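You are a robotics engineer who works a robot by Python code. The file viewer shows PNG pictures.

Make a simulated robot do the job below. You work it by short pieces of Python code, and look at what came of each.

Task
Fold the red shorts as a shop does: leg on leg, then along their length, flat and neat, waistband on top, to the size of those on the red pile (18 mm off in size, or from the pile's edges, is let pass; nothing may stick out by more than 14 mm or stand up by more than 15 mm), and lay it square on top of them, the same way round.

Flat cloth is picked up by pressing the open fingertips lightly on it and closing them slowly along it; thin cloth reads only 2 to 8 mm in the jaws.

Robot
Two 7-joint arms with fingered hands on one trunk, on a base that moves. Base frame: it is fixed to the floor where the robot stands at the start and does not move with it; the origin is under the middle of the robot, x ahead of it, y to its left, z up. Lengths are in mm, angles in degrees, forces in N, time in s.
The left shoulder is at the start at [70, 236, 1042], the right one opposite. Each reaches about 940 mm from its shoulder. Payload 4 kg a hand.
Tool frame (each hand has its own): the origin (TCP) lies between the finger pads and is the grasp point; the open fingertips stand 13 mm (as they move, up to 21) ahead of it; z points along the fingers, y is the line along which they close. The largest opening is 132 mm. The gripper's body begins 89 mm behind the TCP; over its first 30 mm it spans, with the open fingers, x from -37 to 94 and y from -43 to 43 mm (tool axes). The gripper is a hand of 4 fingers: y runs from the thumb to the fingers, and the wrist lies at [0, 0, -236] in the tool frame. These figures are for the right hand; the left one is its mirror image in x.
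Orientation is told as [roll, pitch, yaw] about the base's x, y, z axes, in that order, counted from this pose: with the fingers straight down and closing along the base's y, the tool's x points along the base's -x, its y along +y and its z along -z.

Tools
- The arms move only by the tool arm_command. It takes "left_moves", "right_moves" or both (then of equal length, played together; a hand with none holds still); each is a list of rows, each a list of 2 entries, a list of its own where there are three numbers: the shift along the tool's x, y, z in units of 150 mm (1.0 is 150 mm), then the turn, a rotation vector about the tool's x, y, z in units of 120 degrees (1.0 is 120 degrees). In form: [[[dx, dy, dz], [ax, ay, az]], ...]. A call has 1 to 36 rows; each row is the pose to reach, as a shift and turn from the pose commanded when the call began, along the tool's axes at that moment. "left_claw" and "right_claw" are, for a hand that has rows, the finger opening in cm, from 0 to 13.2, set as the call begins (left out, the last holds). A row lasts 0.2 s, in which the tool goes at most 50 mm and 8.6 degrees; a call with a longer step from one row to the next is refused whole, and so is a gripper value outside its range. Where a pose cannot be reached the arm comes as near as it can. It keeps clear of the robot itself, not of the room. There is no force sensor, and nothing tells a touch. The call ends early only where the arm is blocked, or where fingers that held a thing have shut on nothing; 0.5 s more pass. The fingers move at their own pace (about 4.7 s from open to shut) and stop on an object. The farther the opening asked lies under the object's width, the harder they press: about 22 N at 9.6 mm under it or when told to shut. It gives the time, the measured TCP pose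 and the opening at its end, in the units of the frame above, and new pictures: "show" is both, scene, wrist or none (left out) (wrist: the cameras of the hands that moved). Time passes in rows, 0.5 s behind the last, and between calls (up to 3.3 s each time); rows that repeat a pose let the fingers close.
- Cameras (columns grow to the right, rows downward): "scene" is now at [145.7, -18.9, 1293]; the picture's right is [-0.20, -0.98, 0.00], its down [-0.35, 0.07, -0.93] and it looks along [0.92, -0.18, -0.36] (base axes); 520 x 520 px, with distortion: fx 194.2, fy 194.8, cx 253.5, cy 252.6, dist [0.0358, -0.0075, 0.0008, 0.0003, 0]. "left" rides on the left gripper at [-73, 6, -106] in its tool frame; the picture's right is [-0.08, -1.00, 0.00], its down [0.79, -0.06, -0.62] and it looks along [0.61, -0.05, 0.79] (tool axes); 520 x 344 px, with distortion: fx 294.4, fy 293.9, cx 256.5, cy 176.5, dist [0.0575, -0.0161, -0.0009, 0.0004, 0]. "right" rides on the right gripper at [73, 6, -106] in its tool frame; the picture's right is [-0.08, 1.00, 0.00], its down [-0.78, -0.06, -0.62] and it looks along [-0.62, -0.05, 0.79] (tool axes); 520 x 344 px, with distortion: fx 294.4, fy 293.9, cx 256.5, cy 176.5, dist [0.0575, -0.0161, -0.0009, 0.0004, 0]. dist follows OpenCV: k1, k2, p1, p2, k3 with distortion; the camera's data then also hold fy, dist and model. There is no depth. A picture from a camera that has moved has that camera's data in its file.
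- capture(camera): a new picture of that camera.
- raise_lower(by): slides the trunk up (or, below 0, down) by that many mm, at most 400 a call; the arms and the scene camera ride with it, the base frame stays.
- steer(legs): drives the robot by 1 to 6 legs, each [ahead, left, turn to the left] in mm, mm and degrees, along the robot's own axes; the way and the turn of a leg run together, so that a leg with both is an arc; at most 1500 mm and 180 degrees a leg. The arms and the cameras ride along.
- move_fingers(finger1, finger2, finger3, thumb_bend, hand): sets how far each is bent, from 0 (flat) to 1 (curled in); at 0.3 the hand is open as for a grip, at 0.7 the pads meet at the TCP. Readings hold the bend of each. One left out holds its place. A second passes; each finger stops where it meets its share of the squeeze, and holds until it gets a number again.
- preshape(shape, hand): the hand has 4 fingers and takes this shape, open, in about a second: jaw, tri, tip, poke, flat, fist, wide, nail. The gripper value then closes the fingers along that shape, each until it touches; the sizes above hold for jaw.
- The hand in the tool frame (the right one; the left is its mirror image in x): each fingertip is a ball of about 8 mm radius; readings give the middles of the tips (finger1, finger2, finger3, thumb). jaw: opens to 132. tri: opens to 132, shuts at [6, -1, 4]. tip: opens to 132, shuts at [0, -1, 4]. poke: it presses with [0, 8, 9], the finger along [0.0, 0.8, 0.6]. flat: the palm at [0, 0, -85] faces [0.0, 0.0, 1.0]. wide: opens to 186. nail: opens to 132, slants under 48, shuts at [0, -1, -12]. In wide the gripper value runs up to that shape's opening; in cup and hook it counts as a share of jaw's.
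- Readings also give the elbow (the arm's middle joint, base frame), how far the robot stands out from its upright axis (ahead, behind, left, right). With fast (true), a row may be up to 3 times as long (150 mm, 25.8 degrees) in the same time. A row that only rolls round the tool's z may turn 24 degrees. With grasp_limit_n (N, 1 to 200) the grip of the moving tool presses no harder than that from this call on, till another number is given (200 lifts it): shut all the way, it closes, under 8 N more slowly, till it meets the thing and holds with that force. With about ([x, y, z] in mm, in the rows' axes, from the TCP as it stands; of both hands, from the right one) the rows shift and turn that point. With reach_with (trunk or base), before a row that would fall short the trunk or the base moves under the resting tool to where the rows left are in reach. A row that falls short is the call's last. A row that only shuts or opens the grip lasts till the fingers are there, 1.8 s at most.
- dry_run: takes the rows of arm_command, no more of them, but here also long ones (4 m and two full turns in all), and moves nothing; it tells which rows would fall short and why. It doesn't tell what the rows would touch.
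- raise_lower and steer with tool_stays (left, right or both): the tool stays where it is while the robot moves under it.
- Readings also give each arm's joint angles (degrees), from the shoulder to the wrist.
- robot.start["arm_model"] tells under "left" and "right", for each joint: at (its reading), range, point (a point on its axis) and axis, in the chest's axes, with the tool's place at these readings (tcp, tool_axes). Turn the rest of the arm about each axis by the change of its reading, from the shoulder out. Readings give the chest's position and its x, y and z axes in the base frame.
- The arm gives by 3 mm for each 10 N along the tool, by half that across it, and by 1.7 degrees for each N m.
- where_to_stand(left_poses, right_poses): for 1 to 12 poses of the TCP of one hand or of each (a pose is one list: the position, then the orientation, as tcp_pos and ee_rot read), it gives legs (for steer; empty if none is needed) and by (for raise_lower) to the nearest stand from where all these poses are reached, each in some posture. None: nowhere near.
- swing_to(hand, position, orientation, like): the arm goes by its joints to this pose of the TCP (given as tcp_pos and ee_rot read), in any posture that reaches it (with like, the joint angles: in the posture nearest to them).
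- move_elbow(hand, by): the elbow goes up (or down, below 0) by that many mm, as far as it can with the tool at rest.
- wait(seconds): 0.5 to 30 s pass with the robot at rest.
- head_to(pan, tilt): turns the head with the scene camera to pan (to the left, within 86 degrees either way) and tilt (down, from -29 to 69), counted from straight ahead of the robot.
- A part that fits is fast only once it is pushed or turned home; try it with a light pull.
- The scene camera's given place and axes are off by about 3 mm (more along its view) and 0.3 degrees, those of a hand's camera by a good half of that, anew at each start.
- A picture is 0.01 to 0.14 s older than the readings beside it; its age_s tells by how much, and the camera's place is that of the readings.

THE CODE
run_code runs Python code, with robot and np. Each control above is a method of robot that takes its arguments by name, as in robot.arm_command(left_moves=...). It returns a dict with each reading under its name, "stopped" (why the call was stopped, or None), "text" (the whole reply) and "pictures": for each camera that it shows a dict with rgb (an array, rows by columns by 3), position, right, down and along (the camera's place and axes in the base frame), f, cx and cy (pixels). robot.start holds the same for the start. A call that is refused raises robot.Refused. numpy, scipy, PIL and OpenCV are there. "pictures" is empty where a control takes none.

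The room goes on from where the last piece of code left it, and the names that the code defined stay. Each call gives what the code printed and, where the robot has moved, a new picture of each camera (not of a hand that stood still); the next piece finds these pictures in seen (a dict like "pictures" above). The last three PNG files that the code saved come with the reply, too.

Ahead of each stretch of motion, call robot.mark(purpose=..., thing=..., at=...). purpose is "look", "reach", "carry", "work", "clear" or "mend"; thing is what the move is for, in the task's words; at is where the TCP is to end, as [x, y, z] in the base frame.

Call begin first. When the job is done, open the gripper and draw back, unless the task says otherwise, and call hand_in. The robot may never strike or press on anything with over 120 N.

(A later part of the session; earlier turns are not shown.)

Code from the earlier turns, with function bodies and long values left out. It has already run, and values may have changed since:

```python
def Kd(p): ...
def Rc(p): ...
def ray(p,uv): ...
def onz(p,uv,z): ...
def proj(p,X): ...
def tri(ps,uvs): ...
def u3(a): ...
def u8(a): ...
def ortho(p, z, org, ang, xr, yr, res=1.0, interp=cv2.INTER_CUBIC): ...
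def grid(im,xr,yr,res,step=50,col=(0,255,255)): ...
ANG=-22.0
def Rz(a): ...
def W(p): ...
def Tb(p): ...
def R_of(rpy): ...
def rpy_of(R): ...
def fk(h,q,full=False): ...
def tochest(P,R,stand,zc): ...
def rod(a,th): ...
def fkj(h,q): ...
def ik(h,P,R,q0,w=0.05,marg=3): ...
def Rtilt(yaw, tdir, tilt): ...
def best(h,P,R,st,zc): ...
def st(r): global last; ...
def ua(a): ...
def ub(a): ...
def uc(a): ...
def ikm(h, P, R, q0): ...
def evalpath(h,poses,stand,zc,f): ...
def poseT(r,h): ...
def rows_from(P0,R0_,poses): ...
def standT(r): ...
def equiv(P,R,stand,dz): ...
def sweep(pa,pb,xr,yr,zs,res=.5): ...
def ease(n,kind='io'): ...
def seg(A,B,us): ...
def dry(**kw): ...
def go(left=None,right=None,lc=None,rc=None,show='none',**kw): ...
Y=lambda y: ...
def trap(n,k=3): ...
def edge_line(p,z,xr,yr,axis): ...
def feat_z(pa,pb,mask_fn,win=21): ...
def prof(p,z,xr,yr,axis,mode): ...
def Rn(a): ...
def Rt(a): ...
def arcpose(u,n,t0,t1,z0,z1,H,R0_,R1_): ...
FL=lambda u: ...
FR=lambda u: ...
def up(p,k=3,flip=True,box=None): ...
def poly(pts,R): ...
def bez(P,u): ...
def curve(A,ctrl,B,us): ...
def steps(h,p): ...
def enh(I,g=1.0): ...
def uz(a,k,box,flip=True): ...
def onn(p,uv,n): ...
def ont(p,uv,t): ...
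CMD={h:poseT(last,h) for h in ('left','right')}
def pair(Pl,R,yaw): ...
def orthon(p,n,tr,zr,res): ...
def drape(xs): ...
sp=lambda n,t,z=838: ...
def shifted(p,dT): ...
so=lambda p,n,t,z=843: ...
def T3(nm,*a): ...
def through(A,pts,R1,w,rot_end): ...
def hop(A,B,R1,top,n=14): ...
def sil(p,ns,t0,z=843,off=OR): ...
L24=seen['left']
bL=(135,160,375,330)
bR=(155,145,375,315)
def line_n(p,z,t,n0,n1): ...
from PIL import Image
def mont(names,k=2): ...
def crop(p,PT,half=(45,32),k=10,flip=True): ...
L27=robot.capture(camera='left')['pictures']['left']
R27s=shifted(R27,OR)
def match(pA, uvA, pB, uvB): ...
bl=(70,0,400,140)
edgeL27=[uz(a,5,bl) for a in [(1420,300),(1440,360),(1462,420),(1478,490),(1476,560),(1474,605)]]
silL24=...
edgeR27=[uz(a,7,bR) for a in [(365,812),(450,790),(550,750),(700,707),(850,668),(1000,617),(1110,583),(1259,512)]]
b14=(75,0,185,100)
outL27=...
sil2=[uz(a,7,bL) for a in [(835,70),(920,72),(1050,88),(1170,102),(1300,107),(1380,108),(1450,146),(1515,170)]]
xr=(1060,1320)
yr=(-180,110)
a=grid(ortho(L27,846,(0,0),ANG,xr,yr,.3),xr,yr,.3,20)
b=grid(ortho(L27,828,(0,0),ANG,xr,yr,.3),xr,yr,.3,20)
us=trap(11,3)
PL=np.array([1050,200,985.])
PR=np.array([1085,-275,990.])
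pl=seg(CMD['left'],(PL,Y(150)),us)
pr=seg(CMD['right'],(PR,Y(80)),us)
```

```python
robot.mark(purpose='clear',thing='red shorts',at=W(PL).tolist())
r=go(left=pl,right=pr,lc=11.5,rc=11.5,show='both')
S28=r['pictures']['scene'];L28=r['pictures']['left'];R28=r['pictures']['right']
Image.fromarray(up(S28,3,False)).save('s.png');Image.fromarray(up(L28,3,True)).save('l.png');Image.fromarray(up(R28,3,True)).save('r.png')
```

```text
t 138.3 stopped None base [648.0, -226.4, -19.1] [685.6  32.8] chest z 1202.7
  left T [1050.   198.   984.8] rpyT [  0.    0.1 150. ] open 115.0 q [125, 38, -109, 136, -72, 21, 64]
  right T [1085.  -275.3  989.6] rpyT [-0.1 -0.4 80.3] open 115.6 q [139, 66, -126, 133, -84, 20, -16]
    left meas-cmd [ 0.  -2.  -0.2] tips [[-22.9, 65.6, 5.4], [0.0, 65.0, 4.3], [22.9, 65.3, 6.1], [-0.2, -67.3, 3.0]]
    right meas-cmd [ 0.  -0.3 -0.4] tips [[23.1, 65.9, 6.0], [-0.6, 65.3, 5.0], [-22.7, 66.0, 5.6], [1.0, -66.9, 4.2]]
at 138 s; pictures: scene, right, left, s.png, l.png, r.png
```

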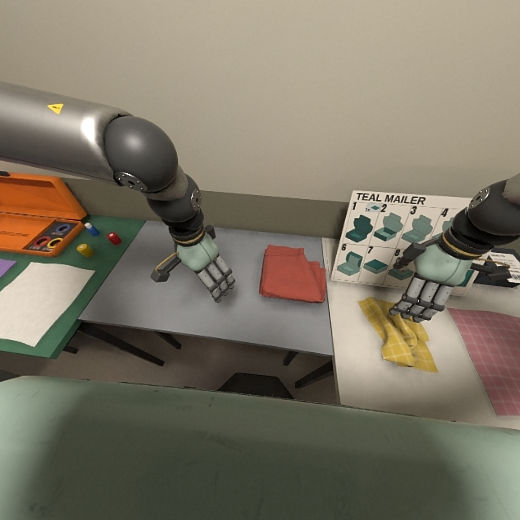

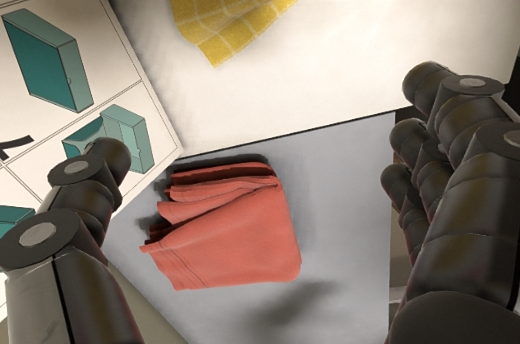

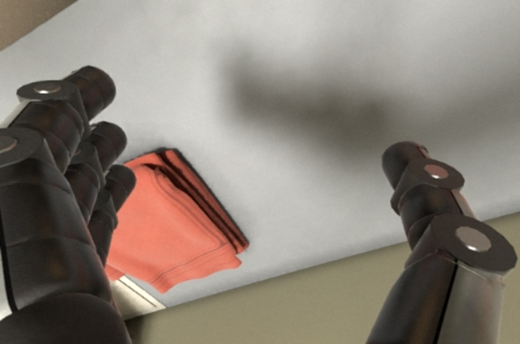

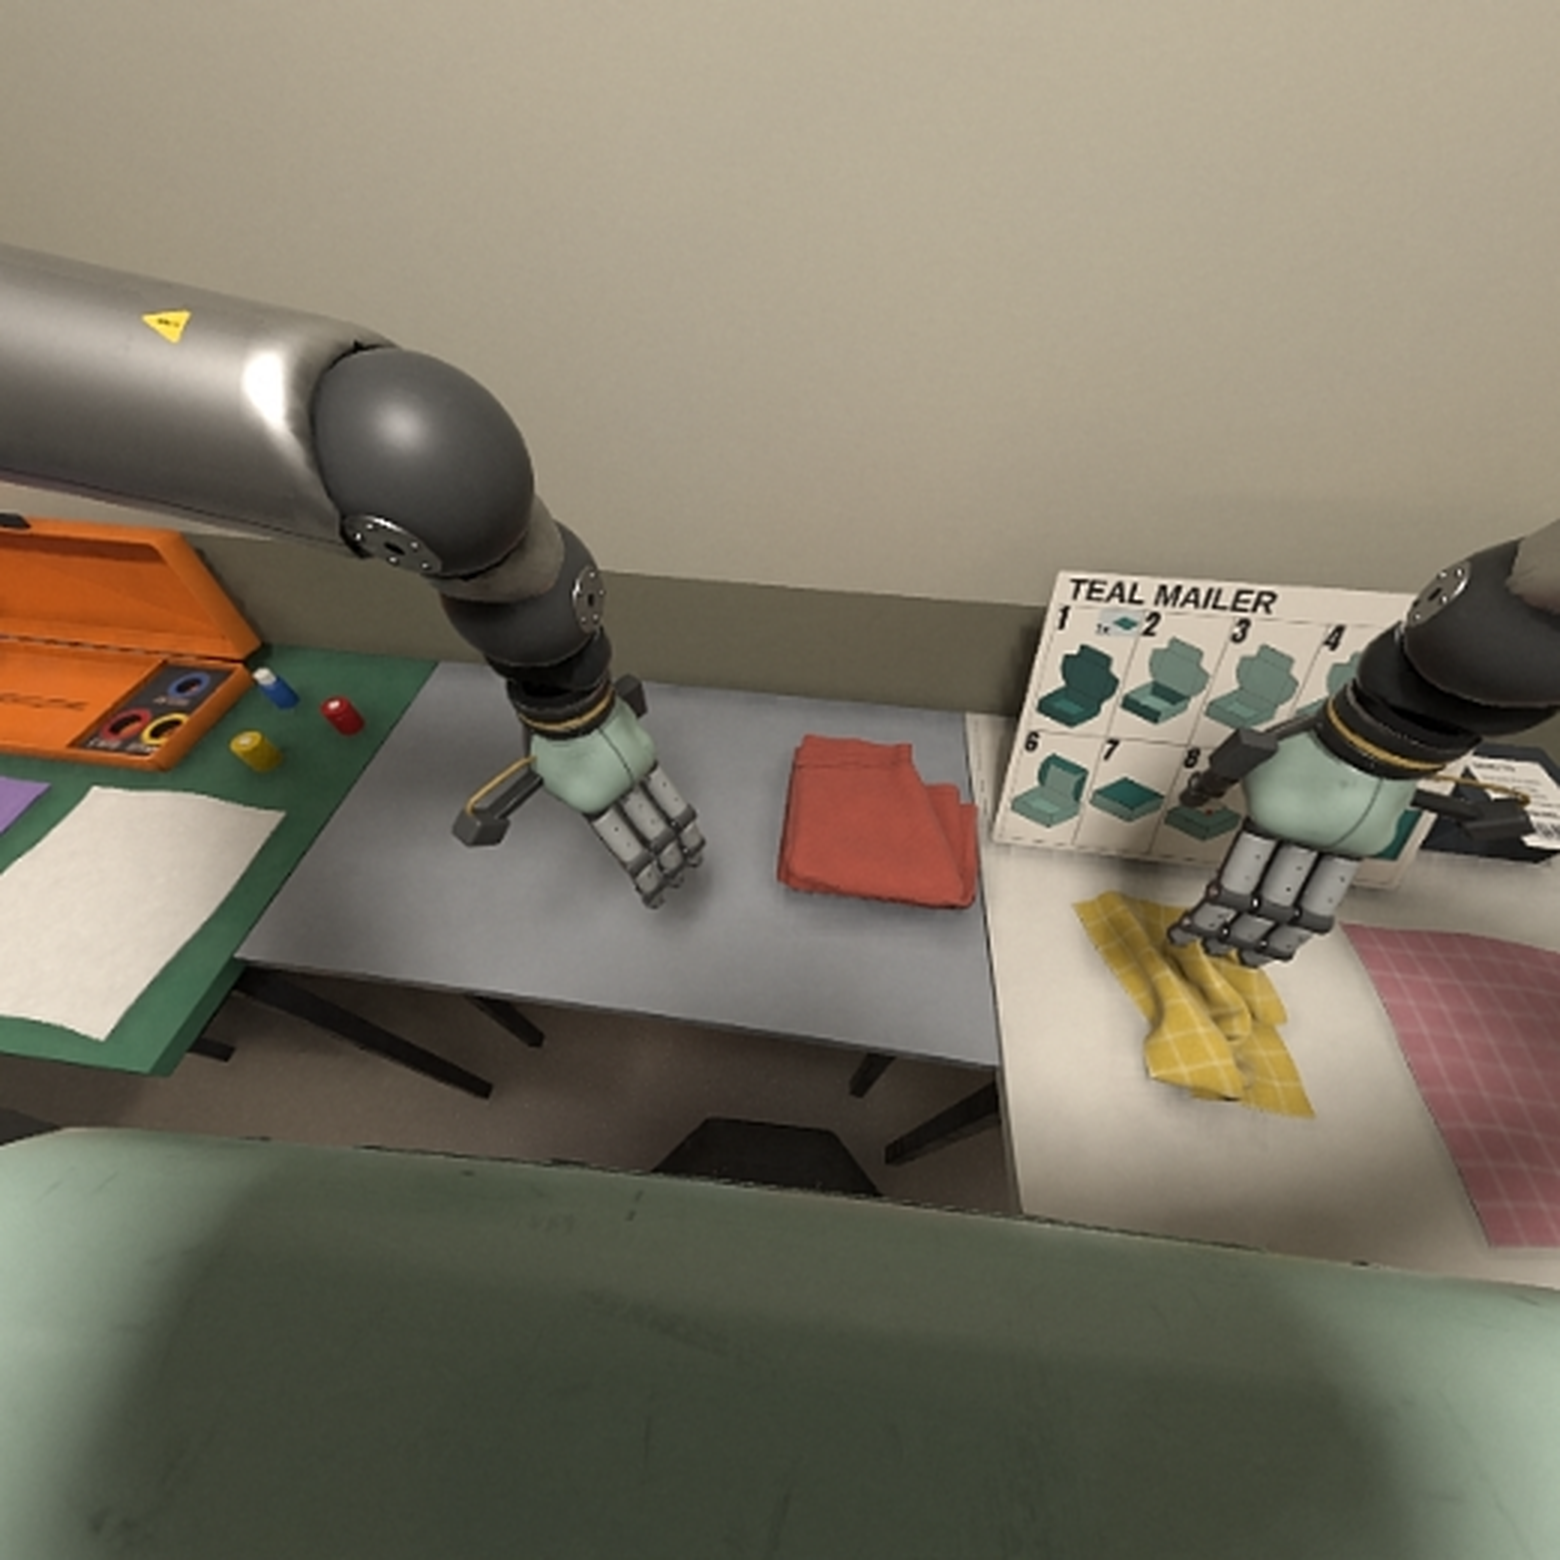

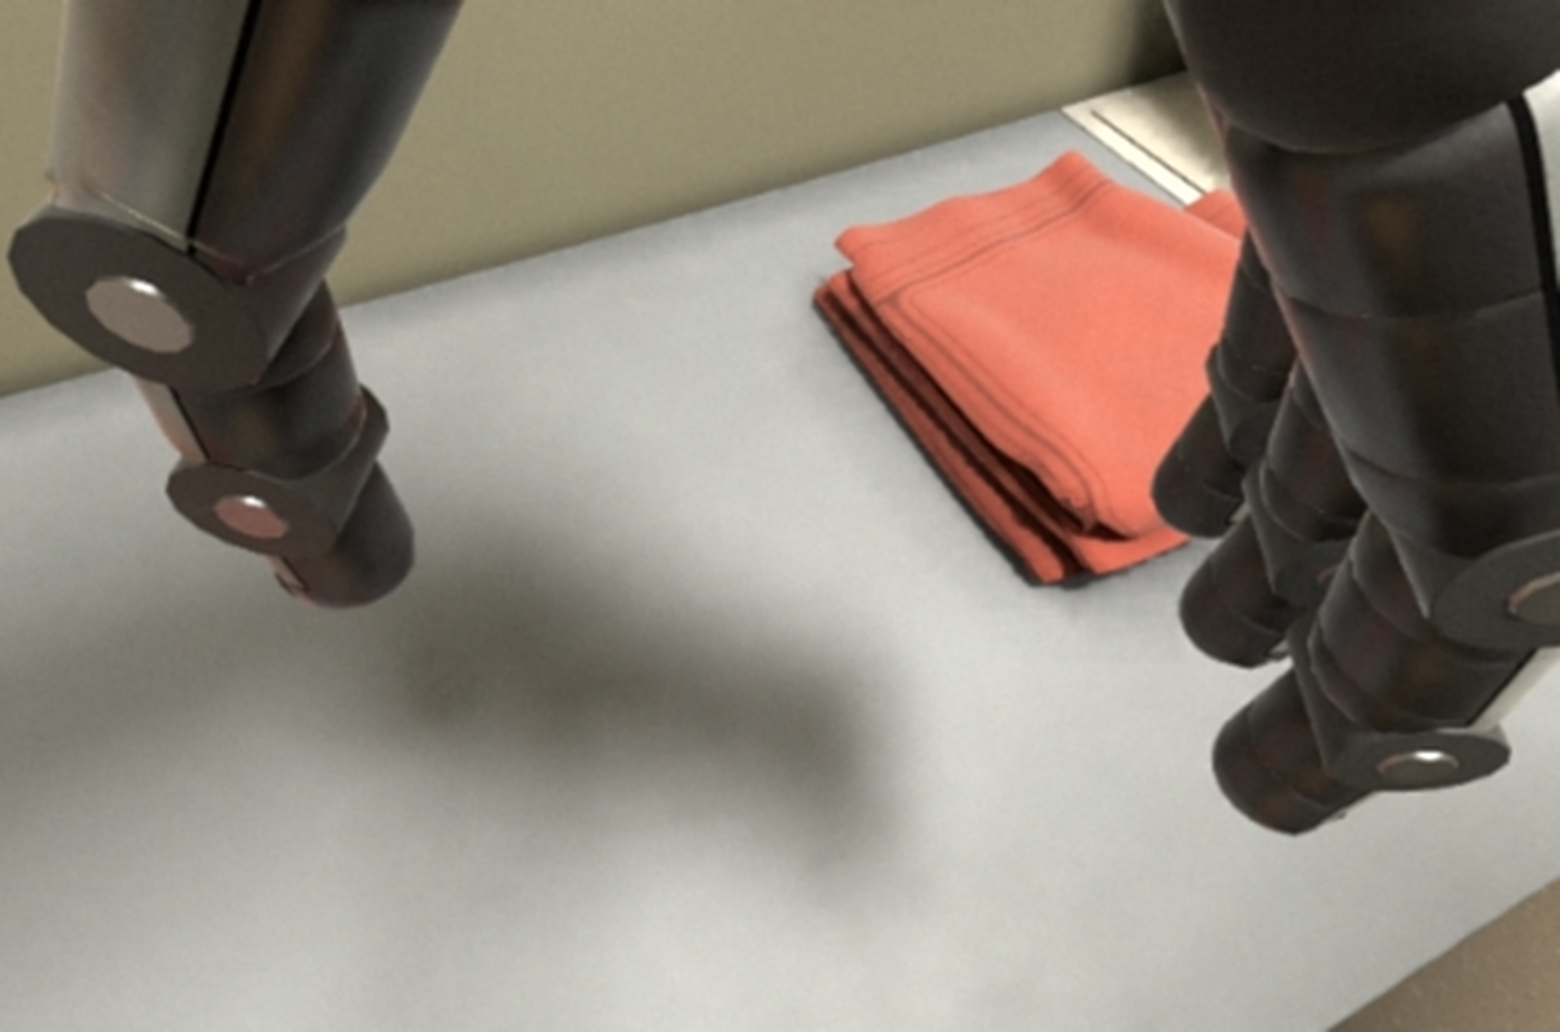

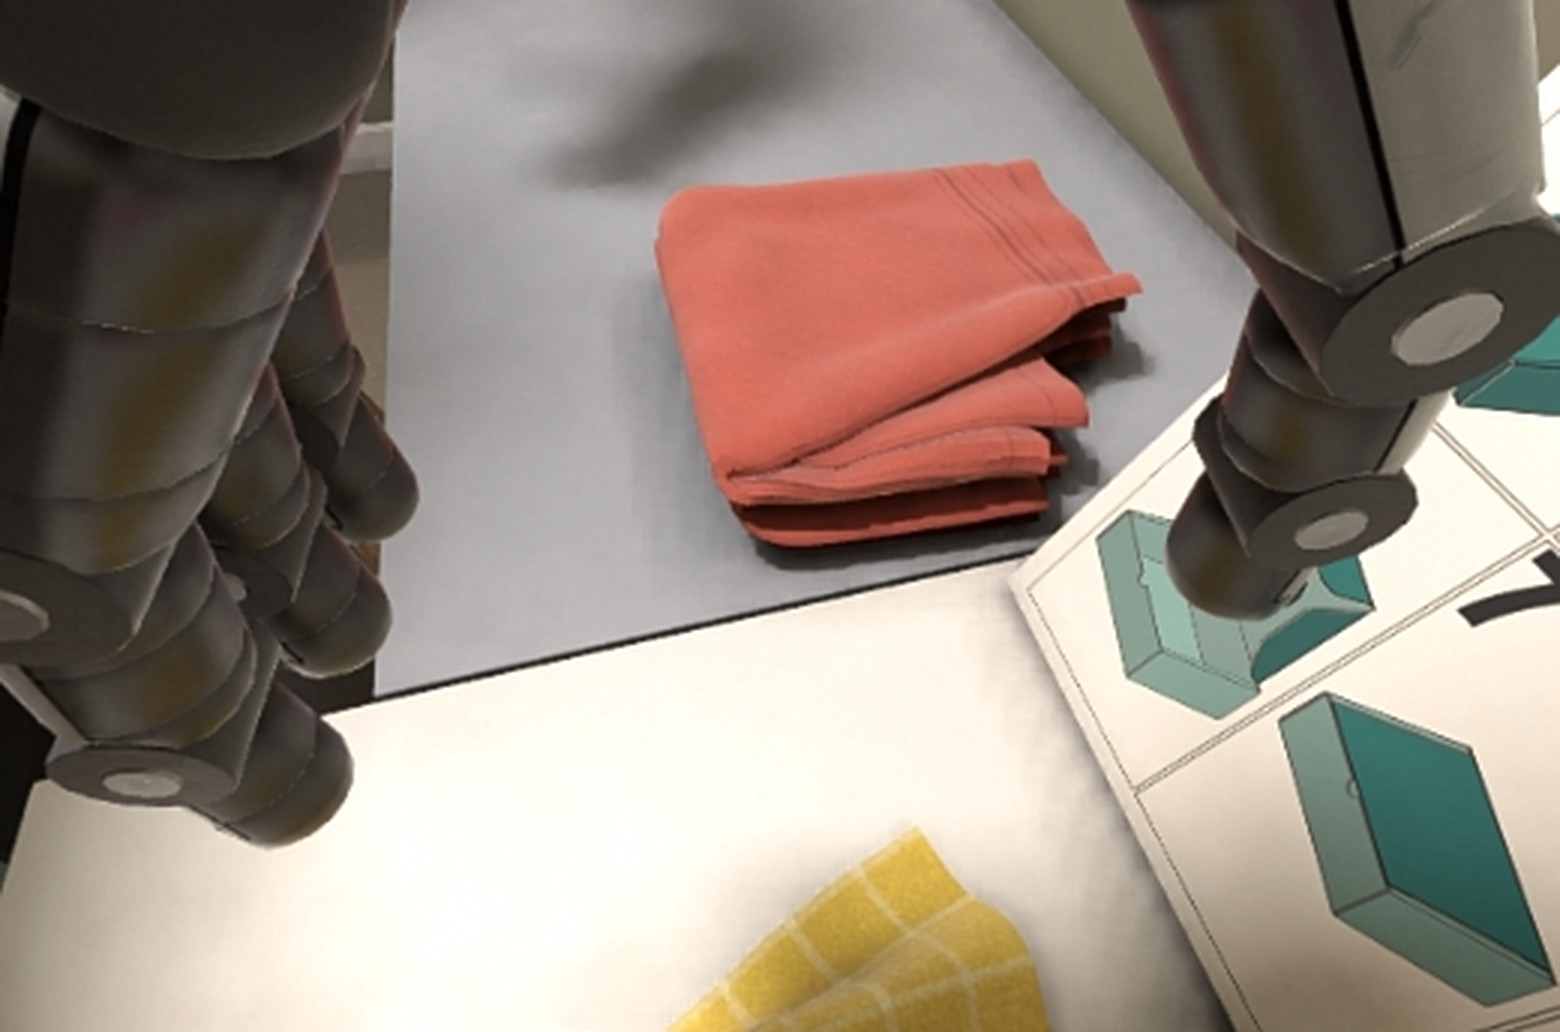

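Request:
hand_in()

```text
Handed in.
```

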